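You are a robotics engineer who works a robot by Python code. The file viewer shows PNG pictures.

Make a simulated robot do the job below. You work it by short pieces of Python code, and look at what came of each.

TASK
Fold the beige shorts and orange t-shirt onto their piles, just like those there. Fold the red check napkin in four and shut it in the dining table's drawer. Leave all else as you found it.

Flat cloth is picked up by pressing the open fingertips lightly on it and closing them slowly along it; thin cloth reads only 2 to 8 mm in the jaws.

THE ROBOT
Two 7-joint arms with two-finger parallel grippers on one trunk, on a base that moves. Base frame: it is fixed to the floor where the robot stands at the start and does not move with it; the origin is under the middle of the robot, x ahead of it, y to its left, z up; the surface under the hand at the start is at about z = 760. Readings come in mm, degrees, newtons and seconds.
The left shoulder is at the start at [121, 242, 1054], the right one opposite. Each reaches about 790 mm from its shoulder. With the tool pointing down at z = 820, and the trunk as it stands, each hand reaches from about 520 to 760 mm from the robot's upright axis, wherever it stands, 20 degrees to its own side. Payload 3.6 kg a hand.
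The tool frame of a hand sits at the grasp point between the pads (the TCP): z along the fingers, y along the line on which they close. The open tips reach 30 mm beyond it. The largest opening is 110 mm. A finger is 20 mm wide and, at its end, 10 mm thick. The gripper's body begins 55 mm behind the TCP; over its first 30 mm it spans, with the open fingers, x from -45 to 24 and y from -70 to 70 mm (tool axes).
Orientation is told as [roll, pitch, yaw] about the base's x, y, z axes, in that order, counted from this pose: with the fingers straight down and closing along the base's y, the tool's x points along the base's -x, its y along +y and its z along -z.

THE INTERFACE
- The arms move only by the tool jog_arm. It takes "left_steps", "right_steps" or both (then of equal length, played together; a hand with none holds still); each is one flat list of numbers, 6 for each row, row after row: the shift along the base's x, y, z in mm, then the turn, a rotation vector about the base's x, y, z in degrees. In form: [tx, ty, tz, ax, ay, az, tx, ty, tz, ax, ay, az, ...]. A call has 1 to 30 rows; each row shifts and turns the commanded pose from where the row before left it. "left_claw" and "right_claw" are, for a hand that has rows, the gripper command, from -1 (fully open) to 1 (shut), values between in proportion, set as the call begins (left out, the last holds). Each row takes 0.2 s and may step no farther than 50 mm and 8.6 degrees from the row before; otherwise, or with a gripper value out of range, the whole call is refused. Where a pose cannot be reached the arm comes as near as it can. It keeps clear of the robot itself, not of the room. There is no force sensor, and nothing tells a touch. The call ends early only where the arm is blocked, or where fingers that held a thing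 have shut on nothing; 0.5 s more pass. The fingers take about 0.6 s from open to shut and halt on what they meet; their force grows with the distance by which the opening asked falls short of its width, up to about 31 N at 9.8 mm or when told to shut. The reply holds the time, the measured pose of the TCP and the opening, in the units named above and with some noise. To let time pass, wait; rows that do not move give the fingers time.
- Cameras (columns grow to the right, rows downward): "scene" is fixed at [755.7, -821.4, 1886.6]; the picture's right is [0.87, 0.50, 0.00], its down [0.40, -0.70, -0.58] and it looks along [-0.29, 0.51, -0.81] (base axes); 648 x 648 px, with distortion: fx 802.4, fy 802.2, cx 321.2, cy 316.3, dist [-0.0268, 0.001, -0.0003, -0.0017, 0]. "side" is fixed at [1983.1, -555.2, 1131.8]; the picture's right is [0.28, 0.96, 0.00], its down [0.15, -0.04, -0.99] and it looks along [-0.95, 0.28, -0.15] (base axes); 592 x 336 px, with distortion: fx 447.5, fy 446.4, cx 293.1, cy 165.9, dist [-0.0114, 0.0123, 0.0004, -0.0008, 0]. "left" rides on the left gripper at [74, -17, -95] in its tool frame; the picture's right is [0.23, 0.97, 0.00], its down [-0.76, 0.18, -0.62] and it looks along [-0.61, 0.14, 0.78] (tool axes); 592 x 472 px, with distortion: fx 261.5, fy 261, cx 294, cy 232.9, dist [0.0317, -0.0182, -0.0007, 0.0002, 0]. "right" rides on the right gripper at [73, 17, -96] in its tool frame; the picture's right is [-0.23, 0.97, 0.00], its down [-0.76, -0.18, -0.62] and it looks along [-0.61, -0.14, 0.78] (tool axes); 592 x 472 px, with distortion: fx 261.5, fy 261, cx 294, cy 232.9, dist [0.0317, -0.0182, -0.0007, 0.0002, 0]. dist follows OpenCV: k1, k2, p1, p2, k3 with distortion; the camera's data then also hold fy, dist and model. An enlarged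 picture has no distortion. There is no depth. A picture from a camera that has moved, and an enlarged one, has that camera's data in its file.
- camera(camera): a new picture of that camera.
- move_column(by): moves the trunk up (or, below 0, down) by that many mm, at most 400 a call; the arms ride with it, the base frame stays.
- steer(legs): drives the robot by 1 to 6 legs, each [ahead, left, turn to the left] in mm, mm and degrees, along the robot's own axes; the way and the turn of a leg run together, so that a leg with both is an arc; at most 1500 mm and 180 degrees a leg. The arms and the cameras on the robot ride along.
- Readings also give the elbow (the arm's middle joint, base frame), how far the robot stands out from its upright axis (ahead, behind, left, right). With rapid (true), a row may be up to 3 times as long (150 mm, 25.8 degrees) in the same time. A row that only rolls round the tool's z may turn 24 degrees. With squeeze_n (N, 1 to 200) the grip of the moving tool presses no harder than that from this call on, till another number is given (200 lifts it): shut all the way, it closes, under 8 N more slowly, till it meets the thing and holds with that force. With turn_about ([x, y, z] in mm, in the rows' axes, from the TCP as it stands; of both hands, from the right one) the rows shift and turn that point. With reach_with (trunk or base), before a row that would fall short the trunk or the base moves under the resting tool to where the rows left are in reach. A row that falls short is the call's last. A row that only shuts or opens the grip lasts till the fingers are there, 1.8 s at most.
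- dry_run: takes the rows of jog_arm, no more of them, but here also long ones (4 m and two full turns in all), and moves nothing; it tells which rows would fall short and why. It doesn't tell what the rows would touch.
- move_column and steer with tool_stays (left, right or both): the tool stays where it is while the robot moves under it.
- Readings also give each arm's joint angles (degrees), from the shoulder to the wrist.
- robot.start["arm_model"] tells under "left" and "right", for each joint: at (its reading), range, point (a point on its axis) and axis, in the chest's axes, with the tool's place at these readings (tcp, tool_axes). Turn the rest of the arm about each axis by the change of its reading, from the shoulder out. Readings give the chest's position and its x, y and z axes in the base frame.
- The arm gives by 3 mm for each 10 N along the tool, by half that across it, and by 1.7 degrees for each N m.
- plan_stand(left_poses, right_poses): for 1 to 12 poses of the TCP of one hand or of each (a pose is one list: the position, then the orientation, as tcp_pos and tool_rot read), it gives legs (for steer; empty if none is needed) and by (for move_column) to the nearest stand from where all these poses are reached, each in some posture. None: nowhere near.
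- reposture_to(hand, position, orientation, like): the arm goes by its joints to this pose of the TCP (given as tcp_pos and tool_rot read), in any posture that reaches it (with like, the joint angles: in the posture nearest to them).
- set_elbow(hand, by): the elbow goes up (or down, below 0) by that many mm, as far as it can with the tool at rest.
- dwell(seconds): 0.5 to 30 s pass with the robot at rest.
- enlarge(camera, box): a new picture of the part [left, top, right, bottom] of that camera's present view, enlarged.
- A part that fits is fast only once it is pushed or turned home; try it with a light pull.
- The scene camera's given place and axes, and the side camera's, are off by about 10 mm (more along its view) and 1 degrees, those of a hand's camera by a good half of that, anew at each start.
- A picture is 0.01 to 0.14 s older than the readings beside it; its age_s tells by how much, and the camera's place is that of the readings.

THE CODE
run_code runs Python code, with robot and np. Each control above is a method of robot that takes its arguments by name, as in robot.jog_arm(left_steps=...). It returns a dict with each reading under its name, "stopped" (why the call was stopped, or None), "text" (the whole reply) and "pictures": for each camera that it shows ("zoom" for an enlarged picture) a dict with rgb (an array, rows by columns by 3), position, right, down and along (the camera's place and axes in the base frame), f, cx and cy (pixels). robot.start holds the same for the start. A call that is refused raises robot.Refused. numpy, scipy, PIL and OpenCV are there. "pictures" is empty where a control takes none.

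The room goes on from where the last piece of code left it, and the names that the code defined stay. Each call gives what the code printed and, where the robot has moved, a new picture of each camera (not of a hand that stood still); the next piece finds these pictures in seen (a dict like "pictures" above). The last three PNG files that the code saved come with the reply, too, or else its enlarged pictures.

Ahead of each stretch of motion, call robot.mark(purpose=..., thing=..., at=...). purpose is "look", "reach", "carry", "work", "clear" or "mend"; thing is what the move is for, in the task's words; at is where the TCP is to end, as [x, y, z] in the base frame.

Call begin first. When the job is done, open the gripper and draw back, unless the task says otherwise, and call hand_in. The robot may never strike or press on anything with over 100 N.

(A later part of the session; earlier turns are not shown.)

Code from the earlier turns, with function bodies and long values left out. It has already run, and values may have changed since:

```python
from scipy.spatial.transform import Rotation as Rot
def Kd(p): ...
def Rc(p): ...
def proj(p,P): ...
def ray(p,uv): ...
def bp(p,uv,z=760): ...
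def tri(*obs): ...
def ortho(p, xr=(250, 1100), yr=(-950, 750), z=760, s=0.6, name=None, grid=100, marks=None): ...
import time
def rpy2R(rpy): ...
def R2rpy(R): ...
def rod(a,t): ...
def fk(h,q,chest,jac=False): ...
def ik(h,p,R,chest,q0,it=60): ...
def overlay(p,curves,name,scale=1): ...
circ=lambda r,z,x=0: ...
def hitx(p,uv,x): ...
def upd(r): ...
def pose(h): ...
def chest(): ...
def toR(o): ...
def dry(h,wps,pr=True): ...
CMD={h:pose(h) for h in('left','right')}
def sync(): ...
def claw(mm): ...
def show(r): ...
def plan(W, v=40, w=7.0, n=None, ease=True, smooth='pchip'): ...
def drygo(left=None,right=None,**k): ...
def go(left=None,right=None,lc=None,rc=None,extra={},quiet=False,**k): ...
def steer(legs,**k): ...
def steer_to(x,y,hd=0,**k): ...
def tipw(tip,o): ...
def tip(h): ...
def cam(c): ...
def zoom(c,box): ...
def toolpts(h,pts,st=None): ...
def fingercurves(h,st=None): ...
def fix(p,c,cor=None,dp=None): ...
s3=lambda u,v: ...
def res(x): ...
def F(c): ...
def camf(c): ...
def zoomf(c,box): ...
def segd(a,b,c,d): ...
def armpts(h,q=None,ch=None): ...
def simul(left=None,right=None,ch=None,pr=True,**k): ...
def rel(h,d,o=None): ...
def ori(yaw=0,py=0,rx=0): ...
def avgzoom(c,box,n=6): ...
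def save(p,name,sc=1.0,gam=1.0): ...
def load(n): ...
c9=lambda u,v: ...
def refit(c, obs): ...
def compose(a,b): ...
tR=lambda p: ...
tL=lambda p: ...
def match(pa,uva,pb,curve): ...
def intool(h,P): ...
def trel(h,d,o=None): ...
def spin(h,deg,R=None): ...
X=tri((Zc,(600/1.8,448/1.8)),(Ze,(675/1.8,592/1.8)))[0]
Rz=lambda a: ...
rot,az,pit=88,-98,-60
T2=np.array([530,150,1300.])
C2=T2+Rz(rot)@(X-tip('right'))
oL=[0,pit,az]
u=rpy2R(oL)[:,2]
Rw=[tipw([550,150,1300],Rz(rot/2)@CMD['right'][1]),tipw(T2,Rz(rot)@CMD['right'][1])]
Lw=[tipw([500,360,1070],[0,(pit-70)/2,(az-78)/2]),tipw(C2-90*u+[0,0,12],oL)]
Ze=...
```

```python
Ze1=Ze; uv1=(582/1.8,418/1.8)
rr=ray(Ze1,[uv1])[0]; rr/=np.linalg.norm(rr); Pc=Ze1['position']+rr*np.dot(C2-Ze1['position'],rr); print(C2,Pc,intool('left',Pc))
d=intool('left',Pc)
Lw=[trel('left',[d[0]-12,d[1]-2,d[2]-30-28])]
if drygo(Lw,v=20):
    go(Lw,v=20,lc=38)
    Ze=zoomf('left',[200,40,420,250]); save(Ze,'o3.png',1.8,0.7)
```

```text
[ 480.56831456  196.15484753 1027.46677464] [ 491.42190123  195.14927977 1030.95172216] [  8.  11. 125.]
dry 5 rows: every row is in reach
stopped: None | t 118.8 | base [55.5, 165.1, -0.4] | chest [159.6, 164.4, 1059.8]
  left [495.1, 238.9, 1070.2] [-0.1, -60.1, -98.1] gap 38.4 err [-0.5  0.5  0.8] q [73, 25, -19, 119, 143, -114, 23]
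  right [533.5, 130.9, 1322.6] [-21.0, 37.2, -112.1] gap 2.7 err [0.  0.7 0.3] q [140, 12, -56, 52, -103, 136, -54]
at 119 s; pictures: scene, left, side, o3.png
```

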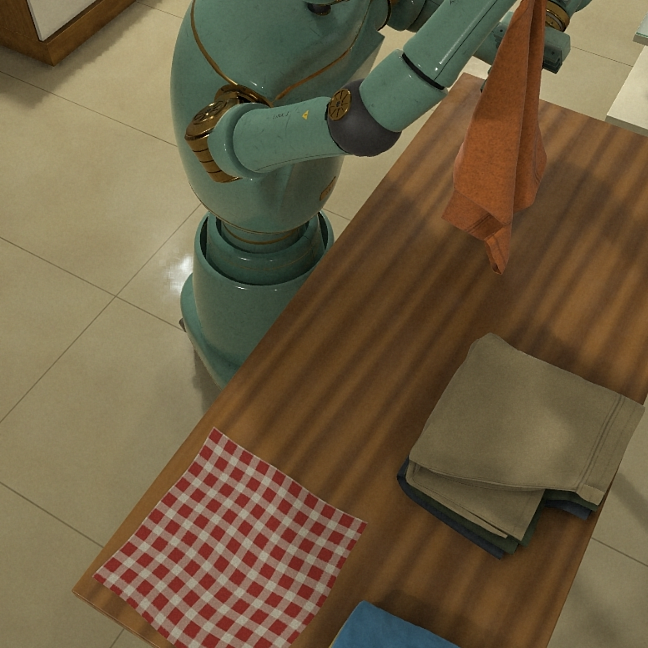

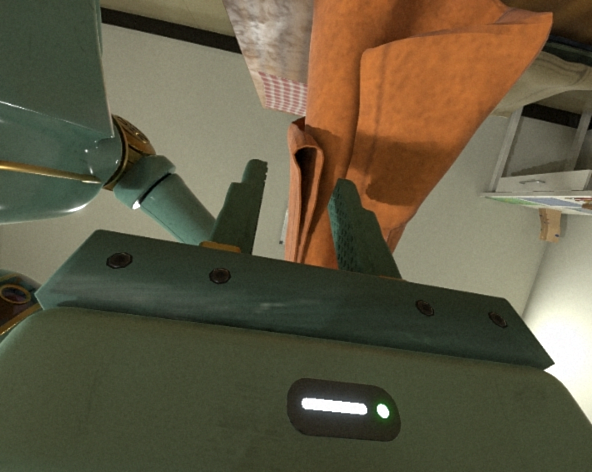

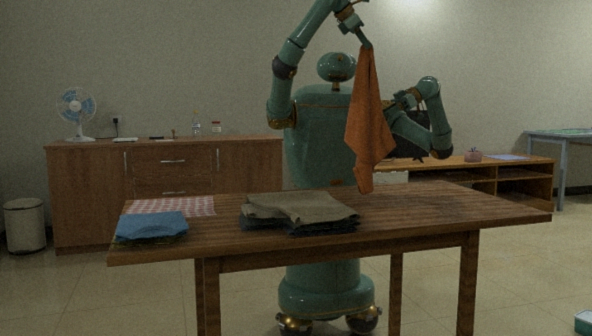

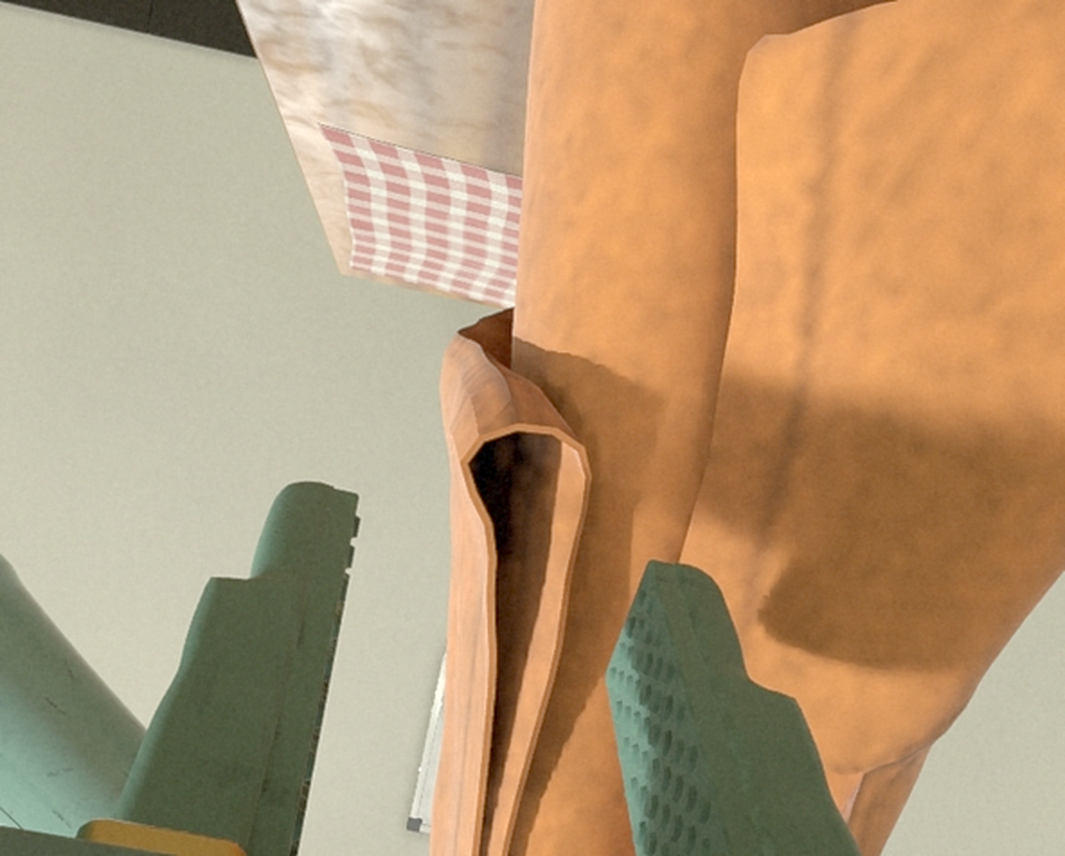

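```python
for nm,a,b in (('apex',(580,415),(520,427)),('right',(630,435),(586,450)),('left',(537,440),(463,462)),('cuff',(757,125),(762,37)),('cuff2',(742,155),(741,78)),('slv',(840,680),(835,772))):
    Xc,e=tri((Ze1,np.array(a)/1.8),(Ze,np.array(b)/1.8)); print(nm,Xc.round(),np.round(e,1),intool('left',Xc))
```

```text
apex [ 491.  198. 1031.] [0.4 0.4] [13.  2. 55.]
right [ 502.  193. 1032.] [0.2 0.2] [11. 13. 58.]
left [ 484.  198. 1038.] [0.5 0.5] [ 7. -5. 52.]
cuff [512. 214. 982.] [0.4 0.4] [65. 20. 63.]
cuff2 [509. 223. 992.] [0.3 0.3] [61. 16. 51.]
slv [ 555.  186. 1071.] [2.1 2.1] [-23.  66.  37.]
at 119 s; pictures: none, as the robot has not moved
```

```python
go([trel('left',[1,1,50])],v=14)
Ze=zoomf('left',[200,80,420,270]); save(Ze,'o3.png',1.8,0.7)
```

```text
stopped: None | t 120.2 | base [55.5, 165.1, -0.4] | chest [159.6, 164.3, 1059.8]
  left [490.6, 196.4, 1044.3] [0.0, -60.2, -98.1] gap 38.4 err [-0.   0.5  0.7] q [70, 20, -23, 121, 134, -111, 22]
  right [533.4, 130.9, 1322.5] [-20.9, 37.2, -112.1] gap 2.7 err [-0.1  0.7  0.2] q [140, 12, -56, 52, -103, 136, -54]
at 120 s; pictures: scene, left, side, o3.png
```

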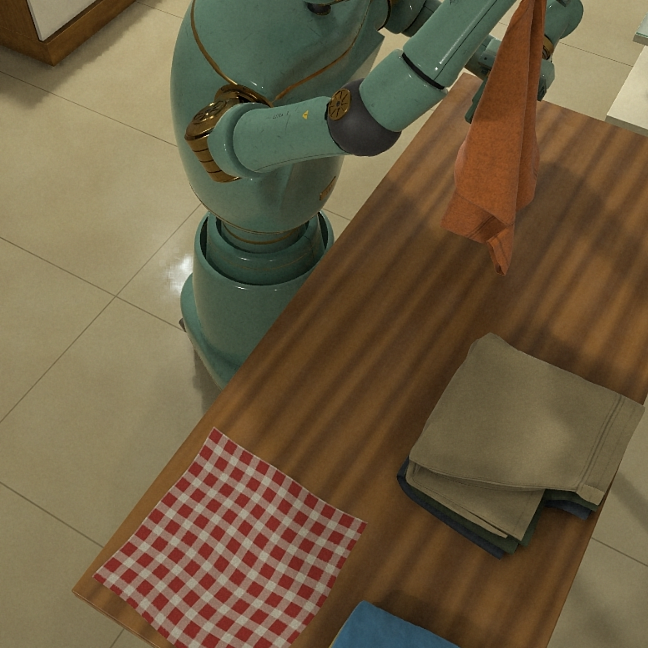

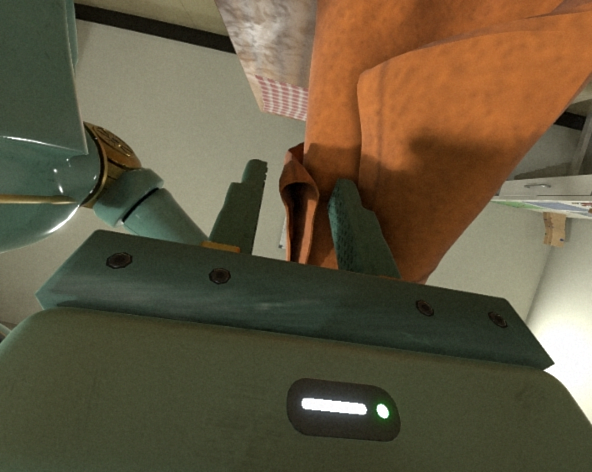

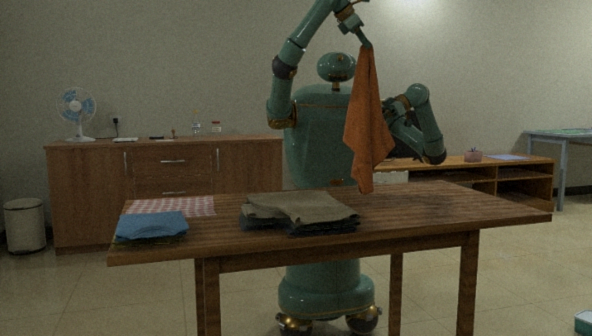

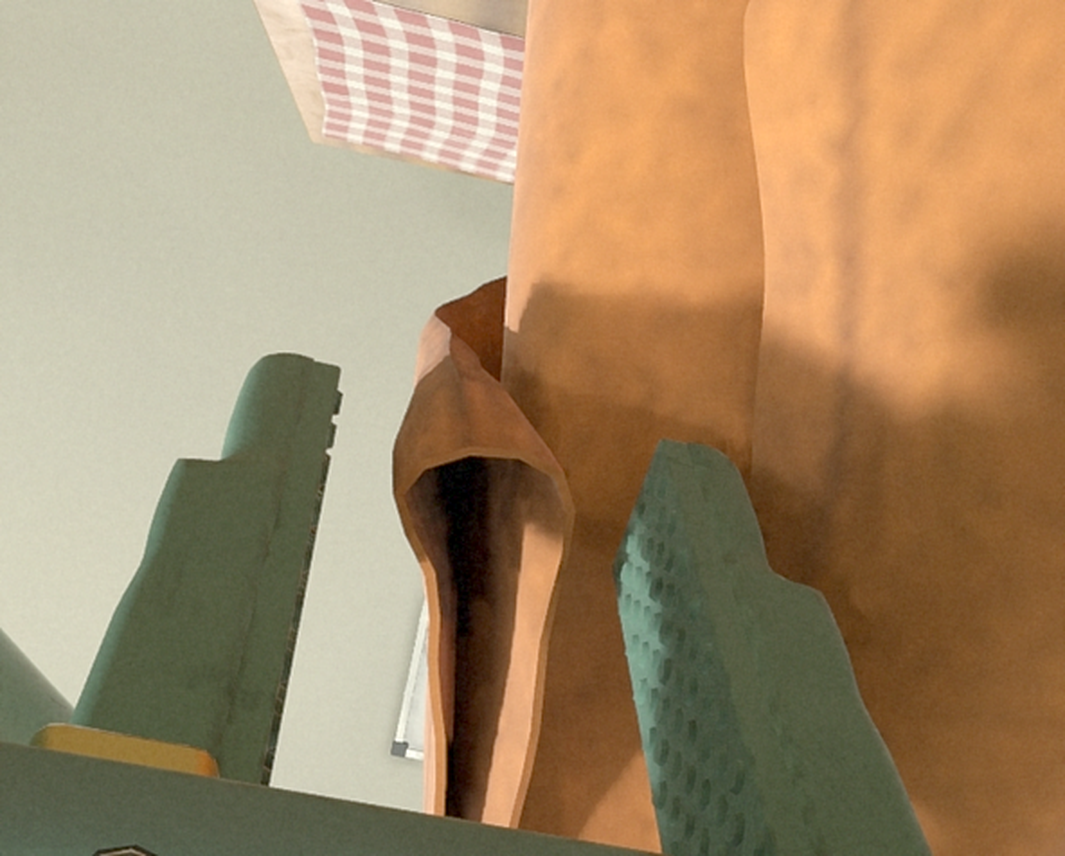

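```python
def hit_tool(h,p,uv,ax,val):
    P,R=pose(h); o=(np.array(p['position'])-P)@R; r=ray(p,[uv])[0]@R; return o+r*(val-o[ax])/r[ax]
print(hit_tool('left',Ze,(478/1.8,450/1.8),0,12))
robot.mark(purpose='work',thing='orange t-shirt',at=CMD['left'][0].tolist())
go([trel('left',[0,0,2])],n=3,lc=0)
y0=200
Lw=[tipw([480,240,1050],[0,-50,-98]),tipw([500,310,1130],ori(-92,-8,-25)),tipw([520,y0+128,1230],ori(-90,-15,-5))]
Rw=[tipw([528,135,1280],ori(-150,-25,18)),tipw([524,100,1255],ori(-210,-20,12)),tipw([520,y0-128,1230],ori(-270,-15,5))]
print([np.linalg.norm(a[0]+30*toR(a[1])[:,2]-b[0]-30*toR(b[1])[:,2]).round() for a,b in zip(Lw,Rw)])
s=simul(Lw,Rw,w=8); drygo(Lw,Rw,w=8)
```

```text
[12.         -3.00496964 11.06586096]
stopped: None | t 121.6 | base [55.5, 165.1, -0.4] | chest [159.6, 164.3, 1059.4]
  left [489.8, 194.9, 1044.0] [0.0, -60.2, -98.1] gap 2.7 err [-0.6  0.8  1.4] q [70, 19, -23, 121, 133, -112, 23]
  right [533.4, 130.8, 1322.5] [-21.0, 37.2, -112.1] gap 2.7 err [-0.1  0.6  0.2] q [140, 12, -56, 52, -103, 136, -54]
[np.float64(257.0), np.float64(246.0), np.float64(256.0)]
[(276, [0, 0]), (276, [0, 0]), (275, [0, 0]), (274, [0, 0]), (273, [0, 0]), (271, [0, 0]), (270, [0, 0]), (267, [0, 0]), (266, [0, 0]), (265, [0, 0]), (264, [0, 0]), (264, [0, 0]), (264, [0, 0]), (263, [2, 0]), (260, [6, 0]), (259, [11, 0]), (249, [20, 0]), (248, [27, 0]), (254, [39, 0]), (248, [55, 0]), (255, [42, 0]), (256, [50, 0]), (257, [54, 0])] [ 139.   37.  -61.   96.  162. -142.   34.] [ 147.   20.  -69.   79. -139.  162.   89.] elbows [ 397.  571. 1206.] [ 401. -161. 1257.]
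dry 23 rows: left hand would fall short: row 16, 17, 18, 19, 20, 21, 22 (row 16: joint 5 at its end (1 is at the shoulder); short by 12.0 mm and 3.0 degrees; another posture of the arm reaches the last pose; with reach_with the robot looks for a place from which the rows are in reach)
at 122 s; pictures: scene, left, side
```

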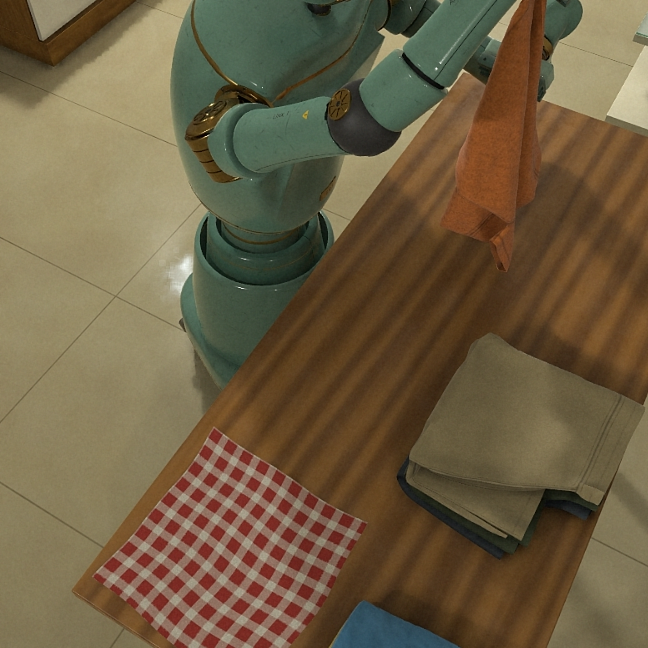

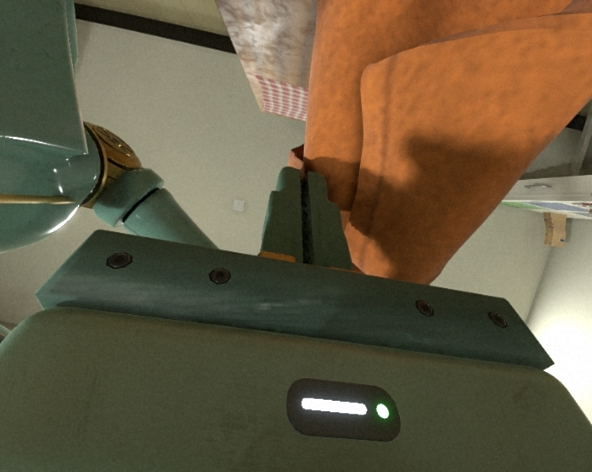

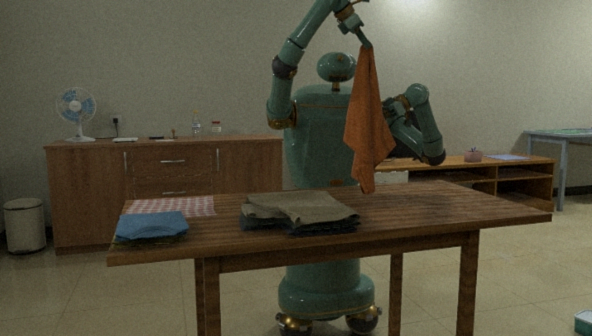

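```python
for py,rx,xx,zz in ((-40,-15,560,1215),(-40,-25,560,1215),(-45,-10,580,1215)):
    Lw=[tipw([490,240,1050],ori(-97,-5,-50)),tipw([525,310,1125],ori(-92,-25,-32)),tipw([xx,y0+128,zz],ori(-90,py,rx))]
    Rw=[tipw([535,135,1280],ori(-150,-28,20)),tipw([548,100,1250],ori(-210,-35,18)),tipw([xx,y0-128,zz],ori(-270,py,-rx))]
    s=simul(Lw,Rw,w=8,pr=True); drygo(Lw,Rw,w=8)
```

```text
[(276, [0, 0]), (276, [0, 0]), (275, [0, 0]), (275, [0, 0]), (274, [0, 0]), (272, [0, 0]), (271, [0, 0]), (270, [0, 0]), (269, [0, 0]), (269, [0, 0]), (268, [0, 0]), (268, [0, 0]), (268, [0, 0]), (267, [0, 0]), (266, [0, 0]), (265, [0, 0]), (264, [0, 0]), (265, [0, 0]), (266, [0, 0]), (268, [0, 0]), (270, [0, 0]), (272, [0, 0])] [ 126.   37.  -45.  106.  148. -146.   32.] [ 127.   25.  -47.  104. -156.  148.  101.] elbows [ 417.  578. 1162.] [ 443. -191. 1176.]
dry 22 rows: every row is in reach
[(276, [0, 0]), (276, [0, 0]), (275, [0, 0]), (275, [0, 0]), (274, [0, 0]), (272, [0, 0]), (271, [0, 0]), (270, [0, 0]), (269, [0, 0]), (268, [0, 0]), (267, [0, 0]), (267, [0, 0]), (267, [0, 0]), (267, [0, 0]), (267, [0, 0]), (267, [0, 0]), (269, [0, 0]), (270, [0, 0]), (273, [0, 0]), (276, [0, 0]), (280, [0, 0]), (281, [0, 0])] [ 118.   38.  -34.  107.  145. -141.   26.] [ 119.   26.  -37.  106. -152.  143.  102.] elbows [ 427.  582. 1127.] [ 454. -197. 1139.]
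dry 22 rows: every row is in reach
[(276, [0, 0]), (276, [0, 0]), (275, [0, 0]), (275, [0, 0]), (274, [0, 0]), (272, [0, 0]), (271, [0, 0]), (270, [0, 0]), (270, [0, 0]), (269, [0, 0]), (269, [0, 0]), (269, [0, 0]), (269, [0, 0]), (267, [0, 0]), (265, [0, 0]), (263, [0, 0]), (262, [0, 0]), (262, [0, 0]), (262, [0, 0]), (263, [0, 0]), (265, [0, 0]), (266, [0, 0])] [ 126.   36.  -47.  108.  142. -148.   33.] [ 129.   25.  -52.  104. -160.  146.  101.] elbows [ 424.  569. 1162.] [ 441. -187. 1182.]
dry 22 rows: every row is in reach
at 123 s; pictures: scene, side
```

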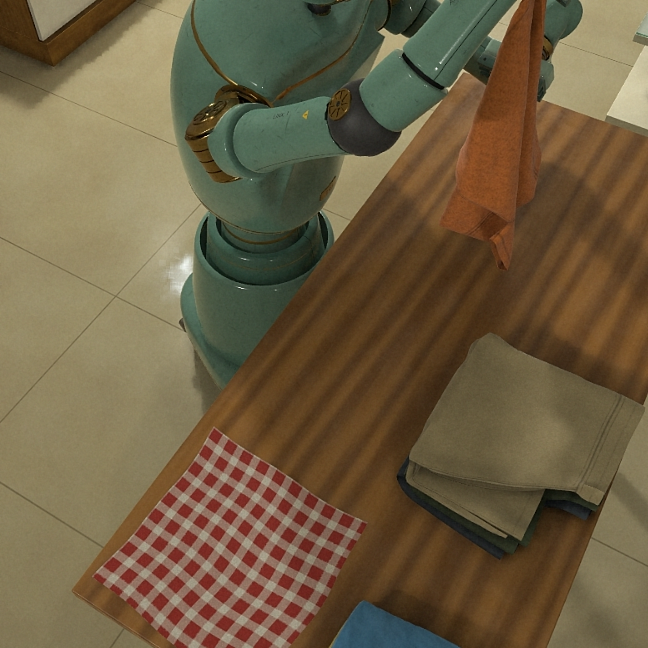

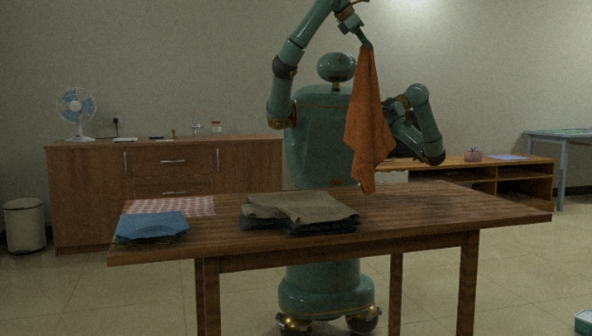

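```python
py,rx,xx,zz=-40,-15,560,1220
Lw=[tipw([490,240,1058],ori(-97,-5,-50)),tipw([525,312,1140],ori(-92,-25,-32)),tipw([xx,y0+130,zz],ori(-90,py,rx))]
Rw=[tipw([535,135,1292],ori(-150,-28,20)),tipw([548,100,1268],ori(-210,-35,18)),tipw([xx,y0-130,zz],ori(-270,py,-rx))]
robot.mark(purpose='work',thing='orange t-shirt',at=Lw[-1][0].tolist())
if drygo(Lw,Rw,w=8):
    go(Lw,Rw,w=8)
    time.sleep(2)
    Za=zoomf('scene',[400,0,648,300]); Zc=avgzoom('side',[290,45,460,215],1)
    save(Za,'o1.png',1.4,0.7); save(Zc,'o2.png',2.2,0.7)
```

```text
dry 22 rows: every row is in reach
stopped: None | t 127.7 | base [55.5, 165.1, -0.4] | chest [159.7, 164.4, 1059.2]
  left [541.0, 338.2, 1242.5] [40.7, -11.4, -99.8] gap 2.7 err [-0.4  0.4  0.3] q [132, 40, -52, 105, 145, -137, 25]
  right [541.2, 62.8, 1242.1] [-40.9, -11.2, 99.9] gap 2.7 err [-0.2  0.6 -0.1] q [135, 30, -57, 102, -137, 132, 112]
at 130 s; pictures: scene, right, left, side, o1.png, o2.png
```

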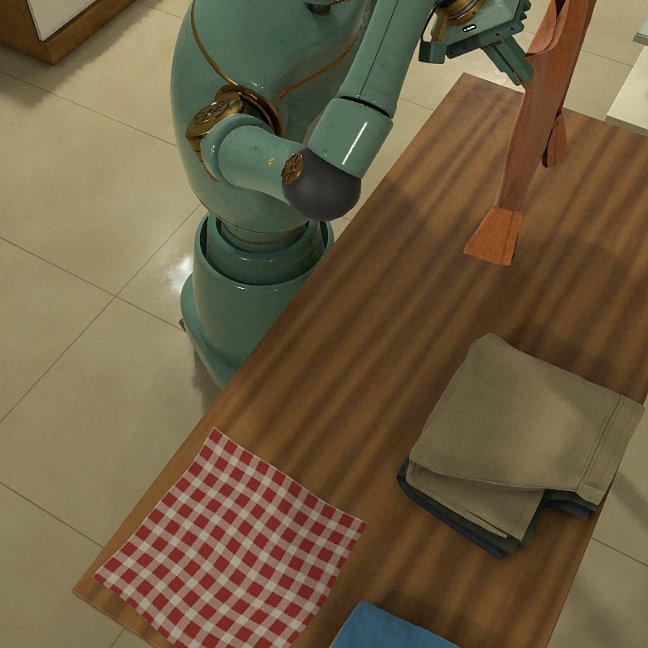

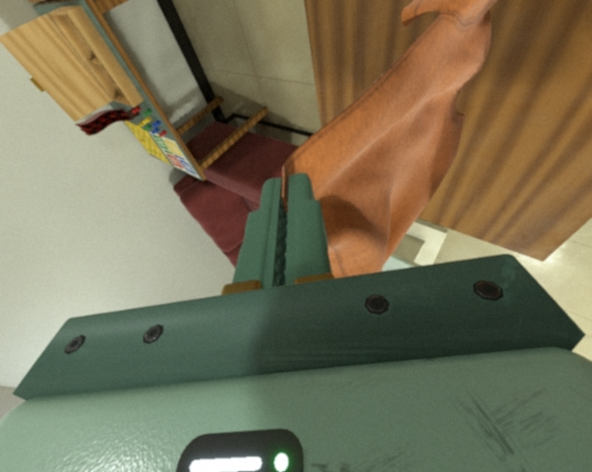

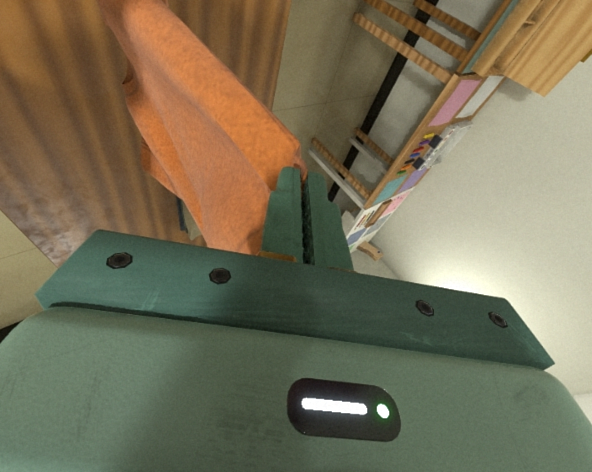

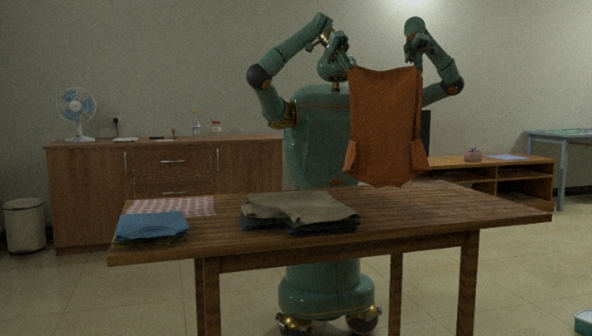

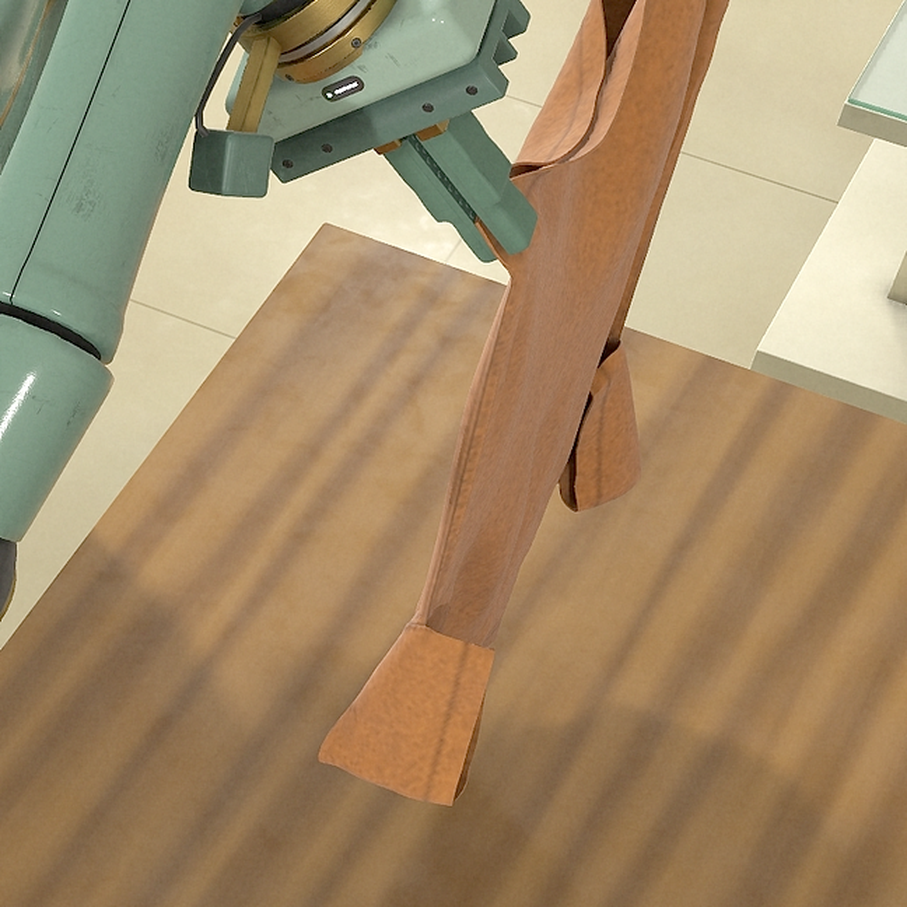

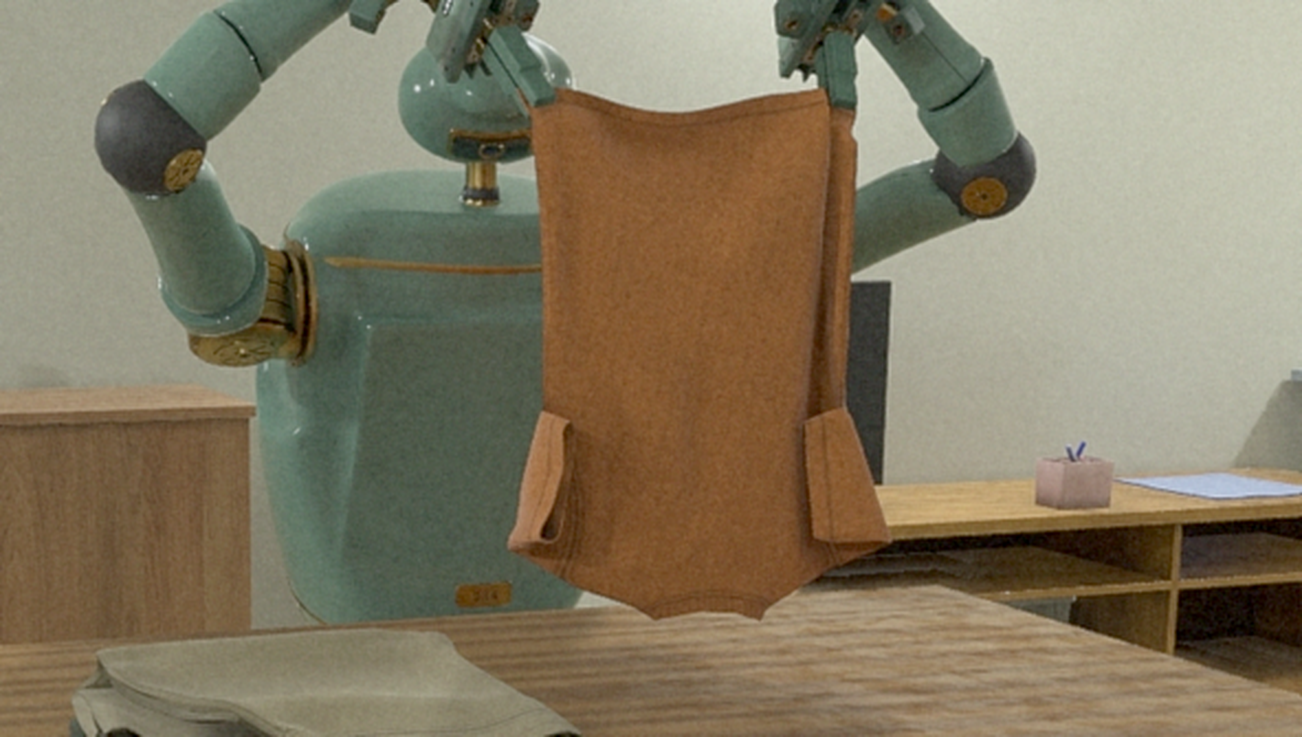

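```python
robot.mark(purpose='carry',thing='orange t-shirt',at=[560,260,1240])
steer_to(62,235,0)
y0=250; hw=134
def pair(x,z,py,rx=0,hw=134,yc=None):
    yc=y0 if yc is None else yc
    return tipw([x,yc+hw,z],ori(-90,py,-rx)),tipw([x,yc-hw,z],ori(-270,py,rx))
PP=[pair(720,1222,-48,12),pair(850,1205,-55,8),pair(795,1168,-52,8),pair(738,1135,-48,8),pair(570,960,-35,5),pair(455,835,-20,0),pair(405,783,-12,0)]
Lw=[p[0] for p in PP]; Rw=[p[1] for p in PP]
s=simul(Lw,Rw,v=36); drygo(Lw,Rw,v=36)
```

```text
stopped: None | t 131.2 | base [61.7, 232.4, 0.1] | chest [166.0, 235.7, 1059.0]
  left [545.9, 412.4, 1243.0] [40.9, -11.5, -99.5] gap 2.7 err [0. 0. 0.] q [132, 40, -52, 105, 145, -137, 25]
  right [548.4, 136.8, 1242.3] [-40.9, -11.4, 99.9] gap 2.7 err [0. 0. 0.] q [135, 30, -57, 103, -138, 132, 112]
[(277, [0, 0]), (279, [0, 0]), (280, [0, 0]), (281, [0, 0]), (280, [0, 0]), (279, [0, 0]), (278, [0, 0]), (277, [0, 0]), (276, [0, 0]), (276, [0, 0]), (276, [0, 0]), (276, [0, 0]), (276, [0, 0]), (276, [0, 0]), (276, [0, 0]), (275, [0, 0]), (275, [0, 0]), (274, [0, 0]), (273, [0, 0]), (272, [0, 0]), (268, [12, 0]), (260, [22, 10]), (242, [31, 17]), (227, [38, 24]), (219, [42, 28]), (217, [44, 29])] [ 110.   35. -108.  139.  107.  -99.   47.] [  90.   31.  -90.  141. -156.  126.  154.] elbows [ 456.  633. 1062.] [ 456. -142.  975.]
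dry 26 rows: left hand would fall short: row 22, 23, 24, 25, 26 (row 22: joint 4 at its end (1 is at the shoulder); short by 18.0 mm and 2.0 degrees; the last pose is in reach with the trunk moved by 50.0 mm; with reach_with the robot looks for a place from which the rows are in reach)
right hand would fall short: row 23, 24, 25, 26 (row 23: joint 4 at its end (1 is at the shoulder); short by 24.0 mm and 2.0 degrees; the last pose is in reach with the trunk moved by 50.0 mm; with reach_with the robot looks f
at 132 s; pictures: scene, right, left, side
```

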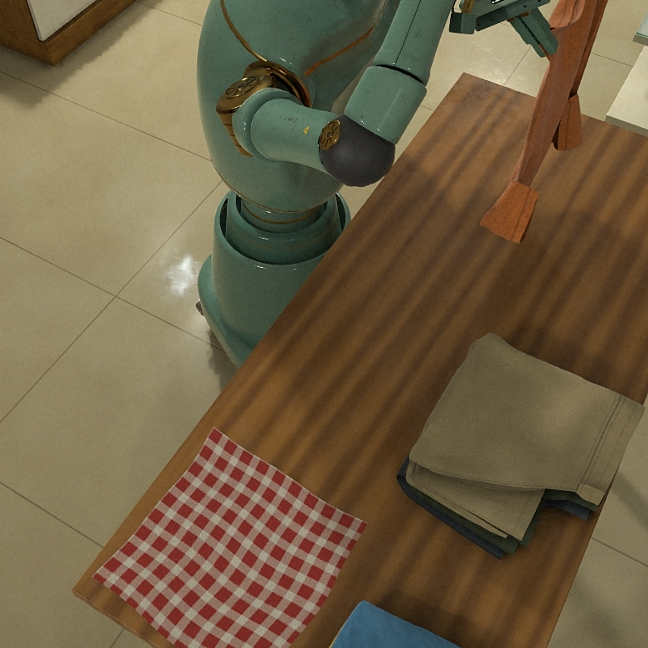

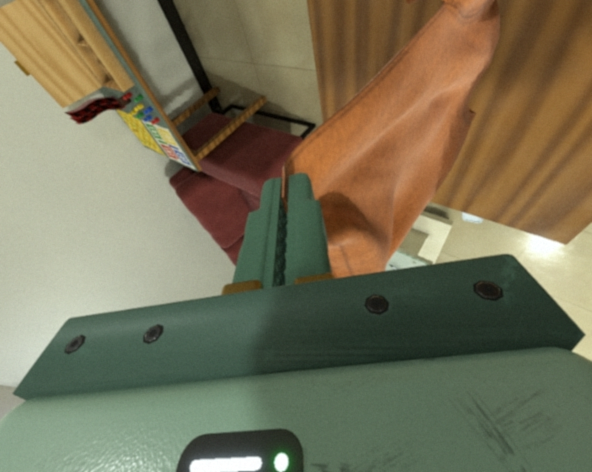

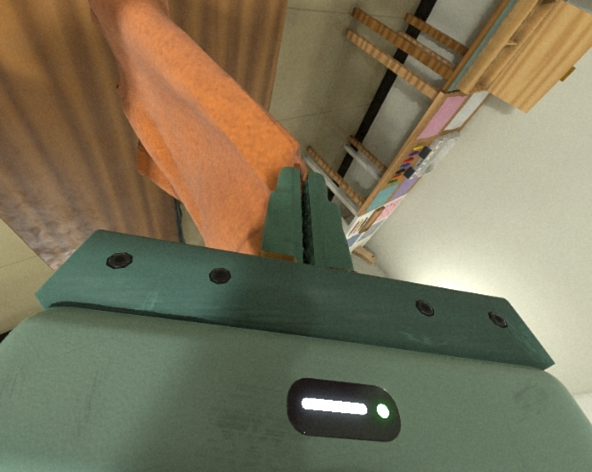

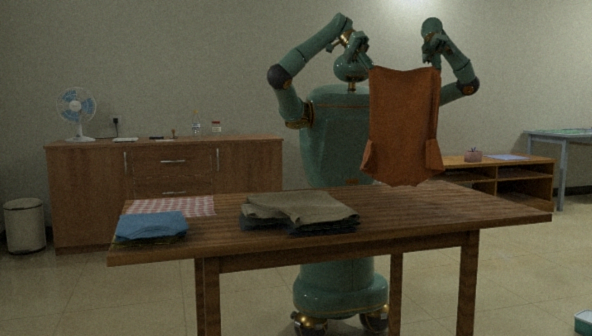

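```python
y0=245
PP=[pair(720,1222,-48,12),pair(850,1205,-55,8),pair(795,1168,-50,8),pair(738,1135,-45,6)]
PQ=[pair(575,965,-22,2),pair(470,848,-5,0),pair(412,780,0,0)]
Lw=[p[0] for p in PP]; Rw=[p[1] for p in PP]; L2=[p[0] for p in PQ]; R2=[p[1] for p in PQ]
robot.mark(purpose='work',thing='orange t-shirt',at=L2[-1][0].tolist())
if drygo(Lw+L2,Rw+R2,v=36):
    go(Lw,Rw,v=34)
    Zc=avgzoom('side',[330,70,520,230],1); save(Zc,'o2.png',2,0.7)
```

```text
dry 26 rows: every row is in reach
stopped: None | t 135.8 | base [61.7, 232.1, 0.1] | chest [165.9, 234.7, 1058.8]
  left [716.7, 381.0, 1156.8] [45.3, -4.2, -94.1] gap 2.7 err [-0.2 -1.1  0.7] q [107, 20, -42, 89, 100, -136, 3]
  right [716.3, 106.6, 1156.3] [-45.4, -4.3, 94.3] gap 2.7 err [-0.6 -1.3  0.2] q [125, 29, -72, 88, -144, 107, 111]
at 136 s; pictures: scene, right, left, side, o2.png
```

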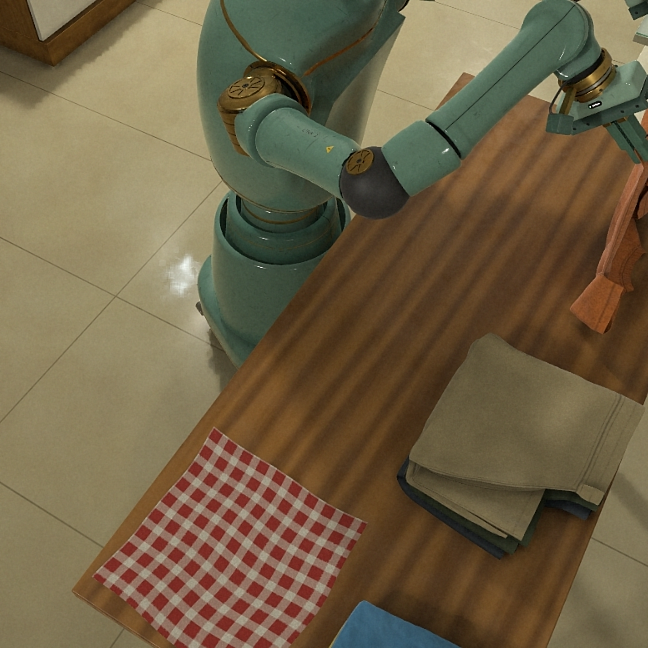

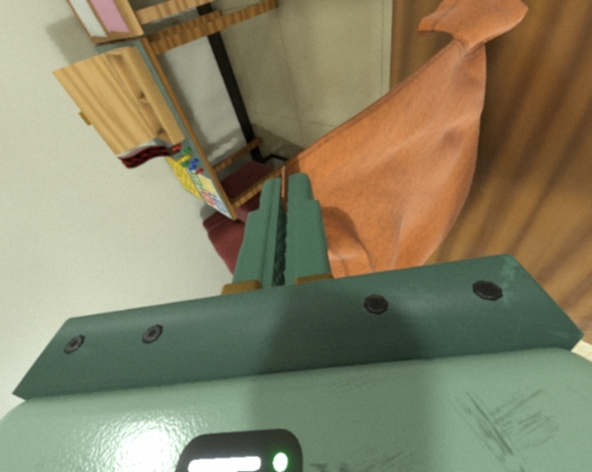

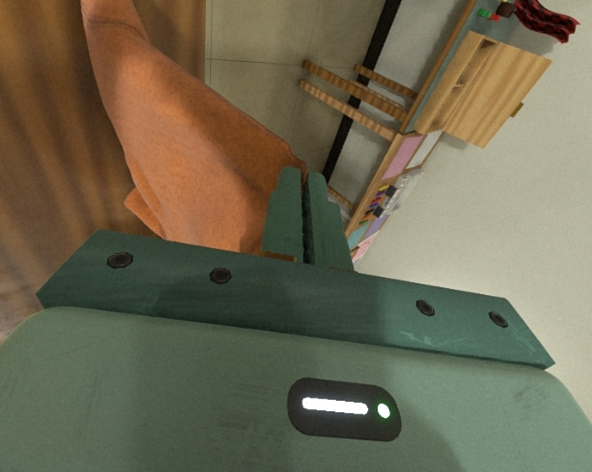

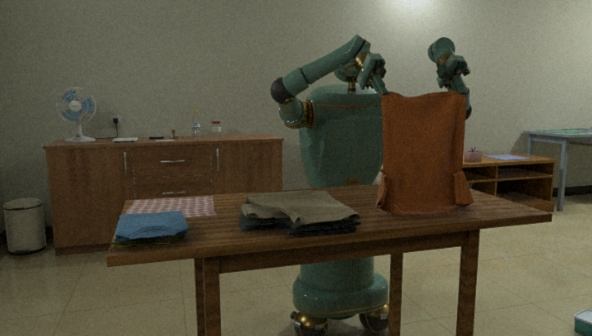

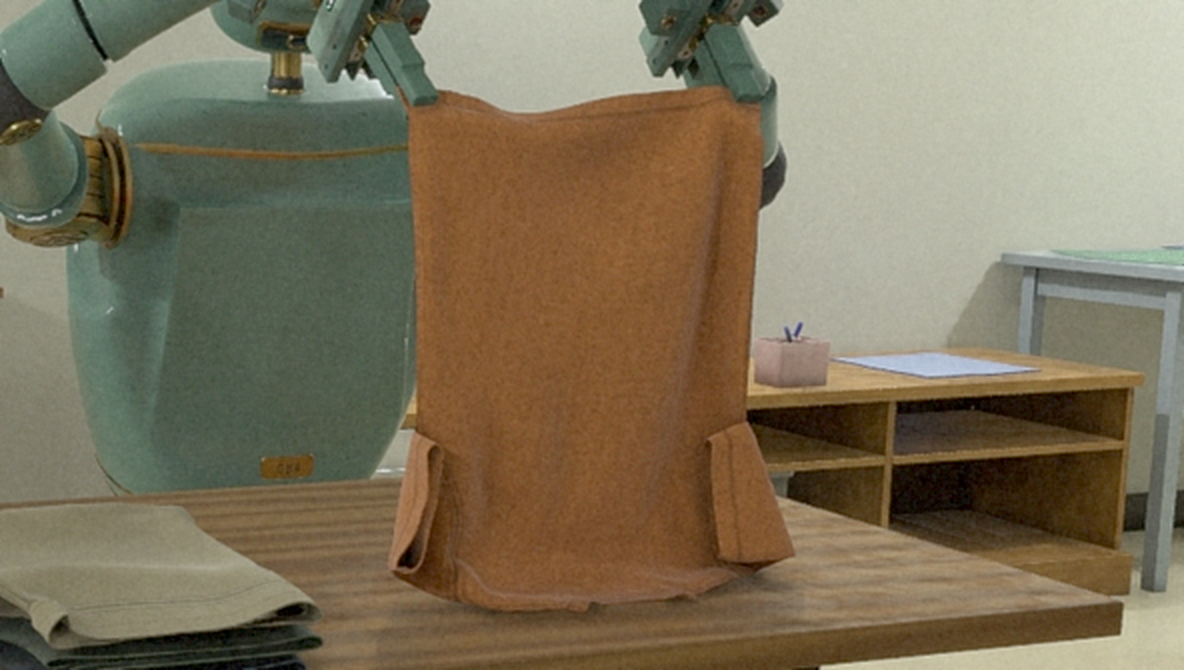

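```python
Zc=avgzoom('side',[375,165,480,225],4); save(Zc,'o2.png',2,0.6)
print(bp(Zc,[(270,250)],762))
Zr=zoomf('right',[380,0,560,150]); save(Zr,'o1.png',1.4,0.8)
```

```text
[[766.49879154 236.48960848 762.        ]]
at 140 s; pictures: o2.png, o1.png
```

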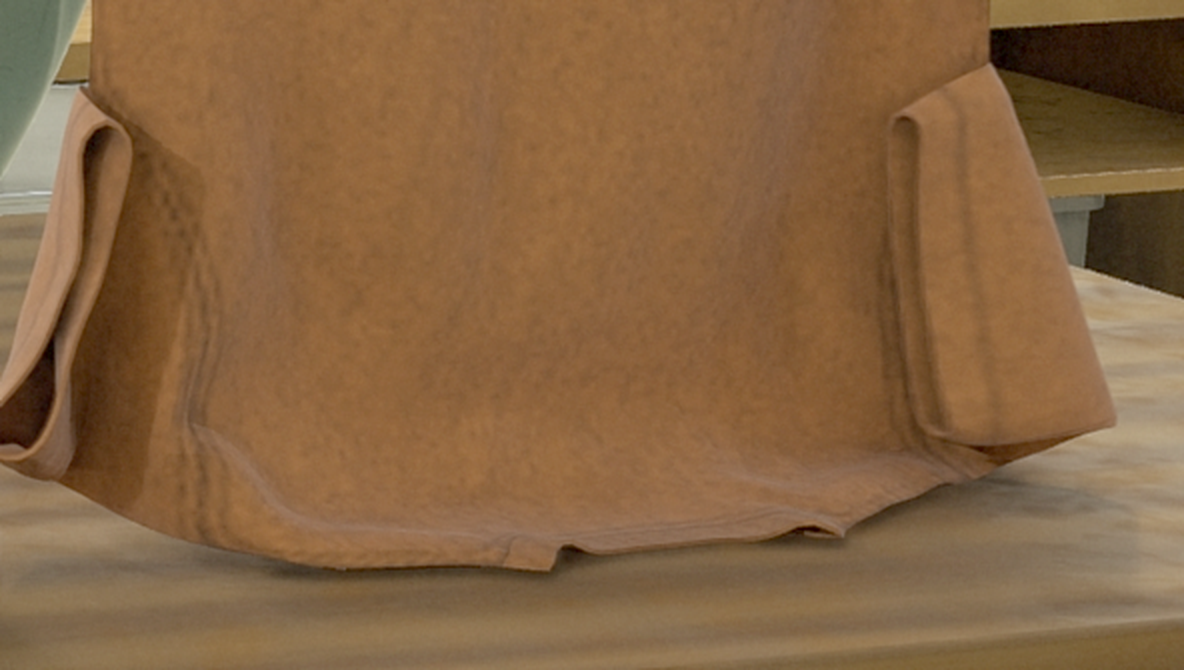

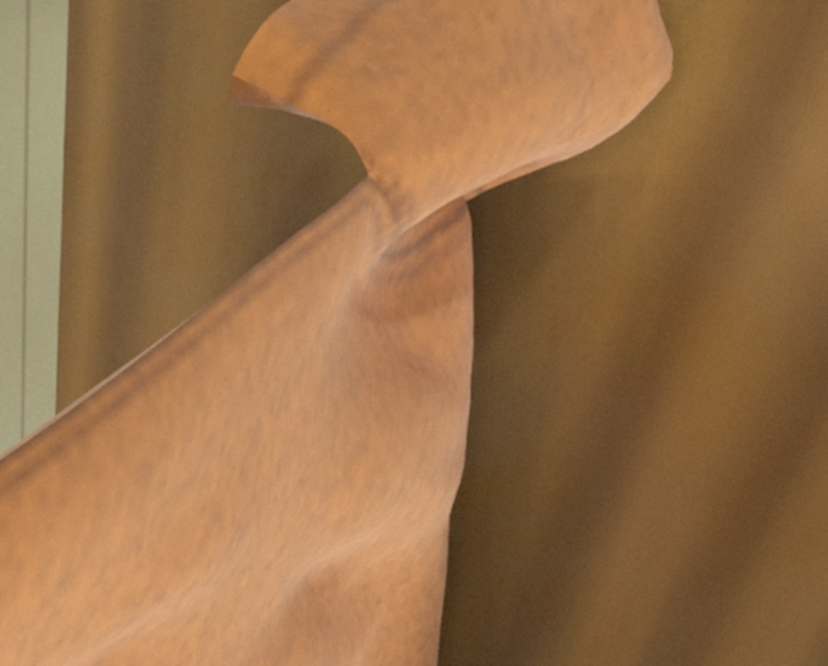

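```python
PQ=[pair(565,968,-18,2),pair(452,850,0,0),pair(382,780,6,0)]
L2=[p[0] for p in PQ]; R2=[p[1] for p in PQ]
robot.mark(purpose='work',thing='orange t-shirt',at=L2[-1][0].tolist())
if drygo(L2,R2,v=34):
    go(L2,R2,v=34)
    Za=zoomf('scene',[340,60,648,368]); ortho(Za,xr=(280,900),yr=(-40,560),s=1.5,name='o1.png',grid=50,z=764,marks=[tip('left'),tip('right')])
    Zc=avgzoom('side',[320,160,490,230],2); save(Zc,'o2.png',2,0.7)
```

```text
dry 16 rows: every row is in reach
stopped: None | t 144.8 | base [61.7, 232.1, 0.1] | chest [165.9, 234.7, 1058.6]
  left [385.5, 377.9, 810.8] [-6.0, 0.0, -90.1] gap 2.7 err [ 0.4 -1.1  1. ] q [82, 42, -80, 143, 124, -124, 52]
  right [384.6, 109.8, 810.4] [6.0, 0.0, 90.0] gap 2.7 err [-0.5 -1.2  0.6] q [85, 38, -83, 142, -141, 121, 151]
at 145 s; pictures: scene, right, left, side, o1.png, o2.png
```

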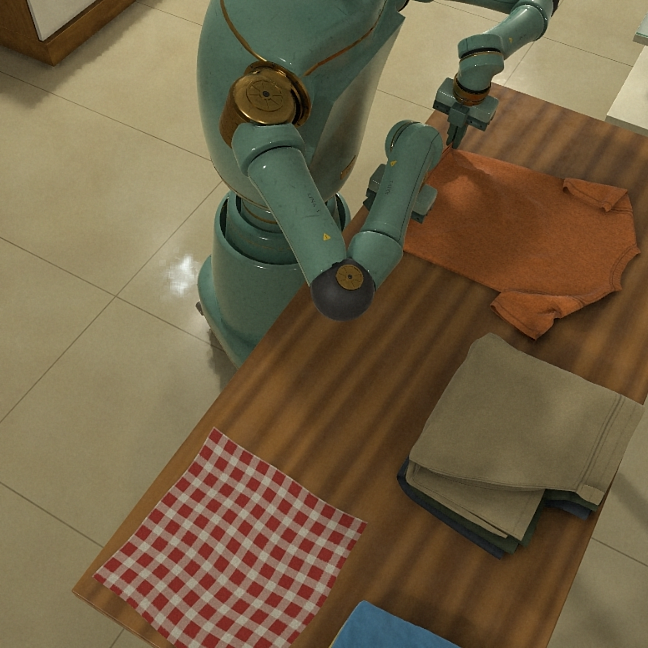

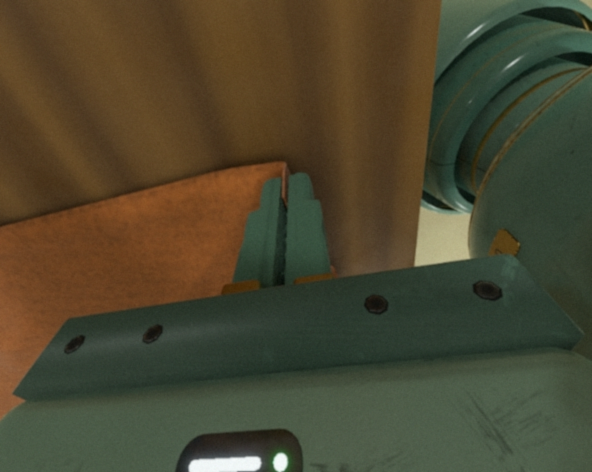

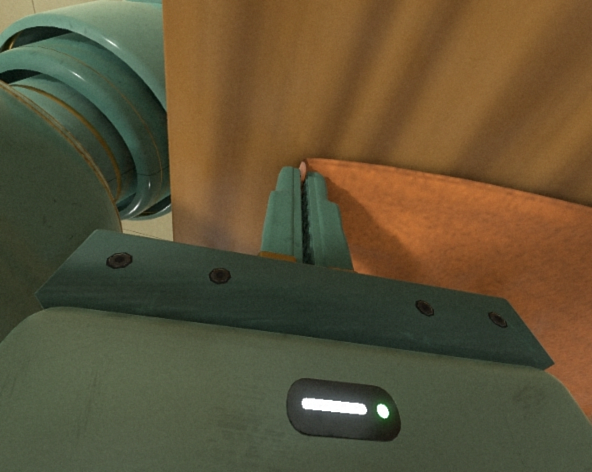

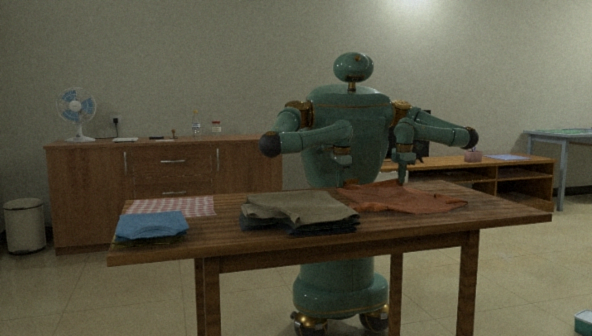

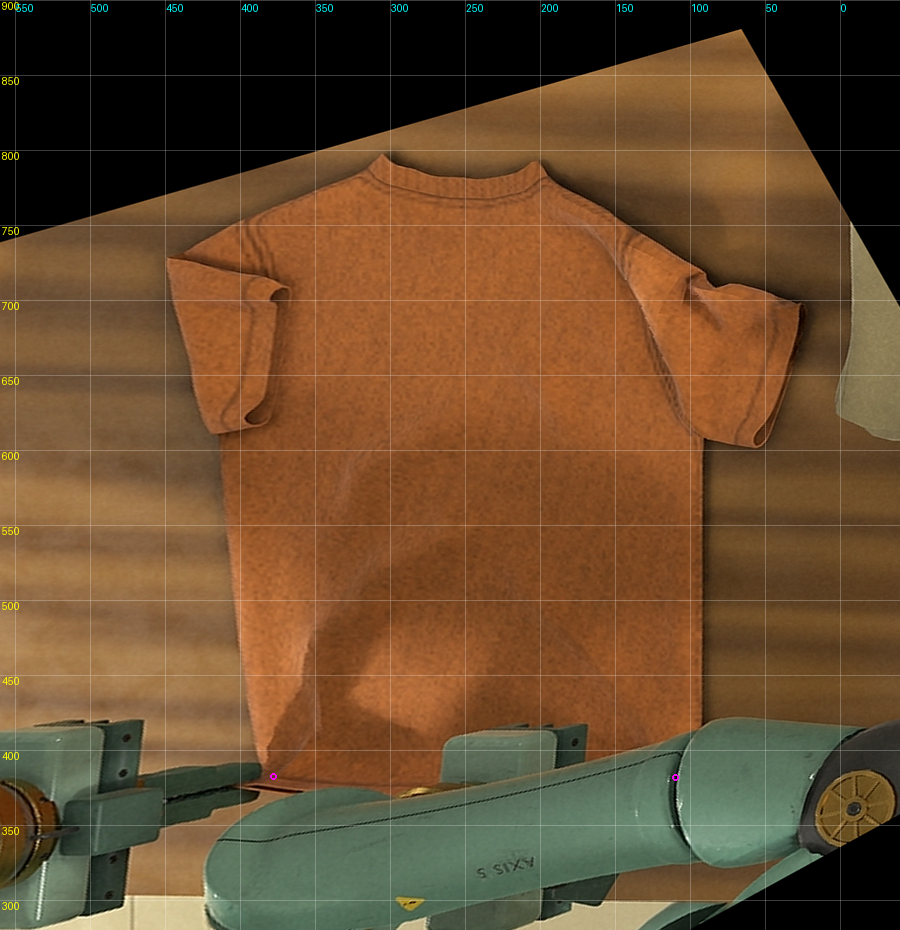

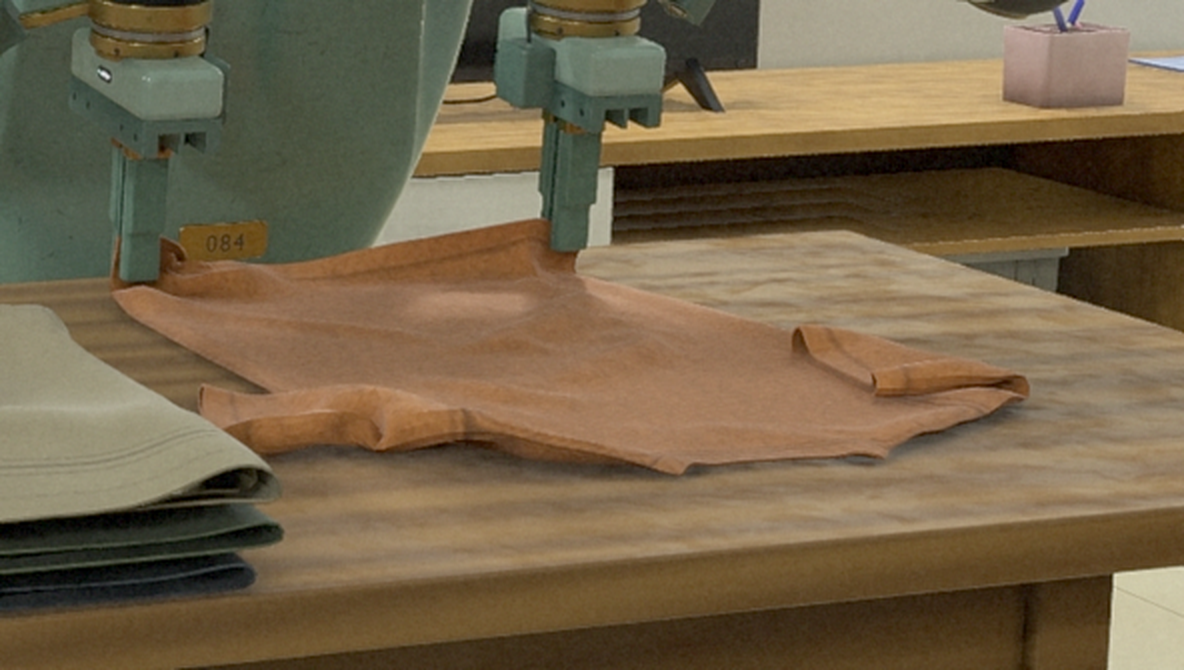

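```python
Za=zoomf('scene',[545,150,648,250]); Zc=avgzoom('side',[420,185,480,219],6); save(Za,'o1.png',1.5,0.7); save(Zc,'o2.png',2,0.65)
Zb=zoomf('scene',[480,260,600,360]); save(Zb,'o3.png',1.4,0.7)
```

```text
at 145 s; pictures: o1.png, o2.png, o3.png
```

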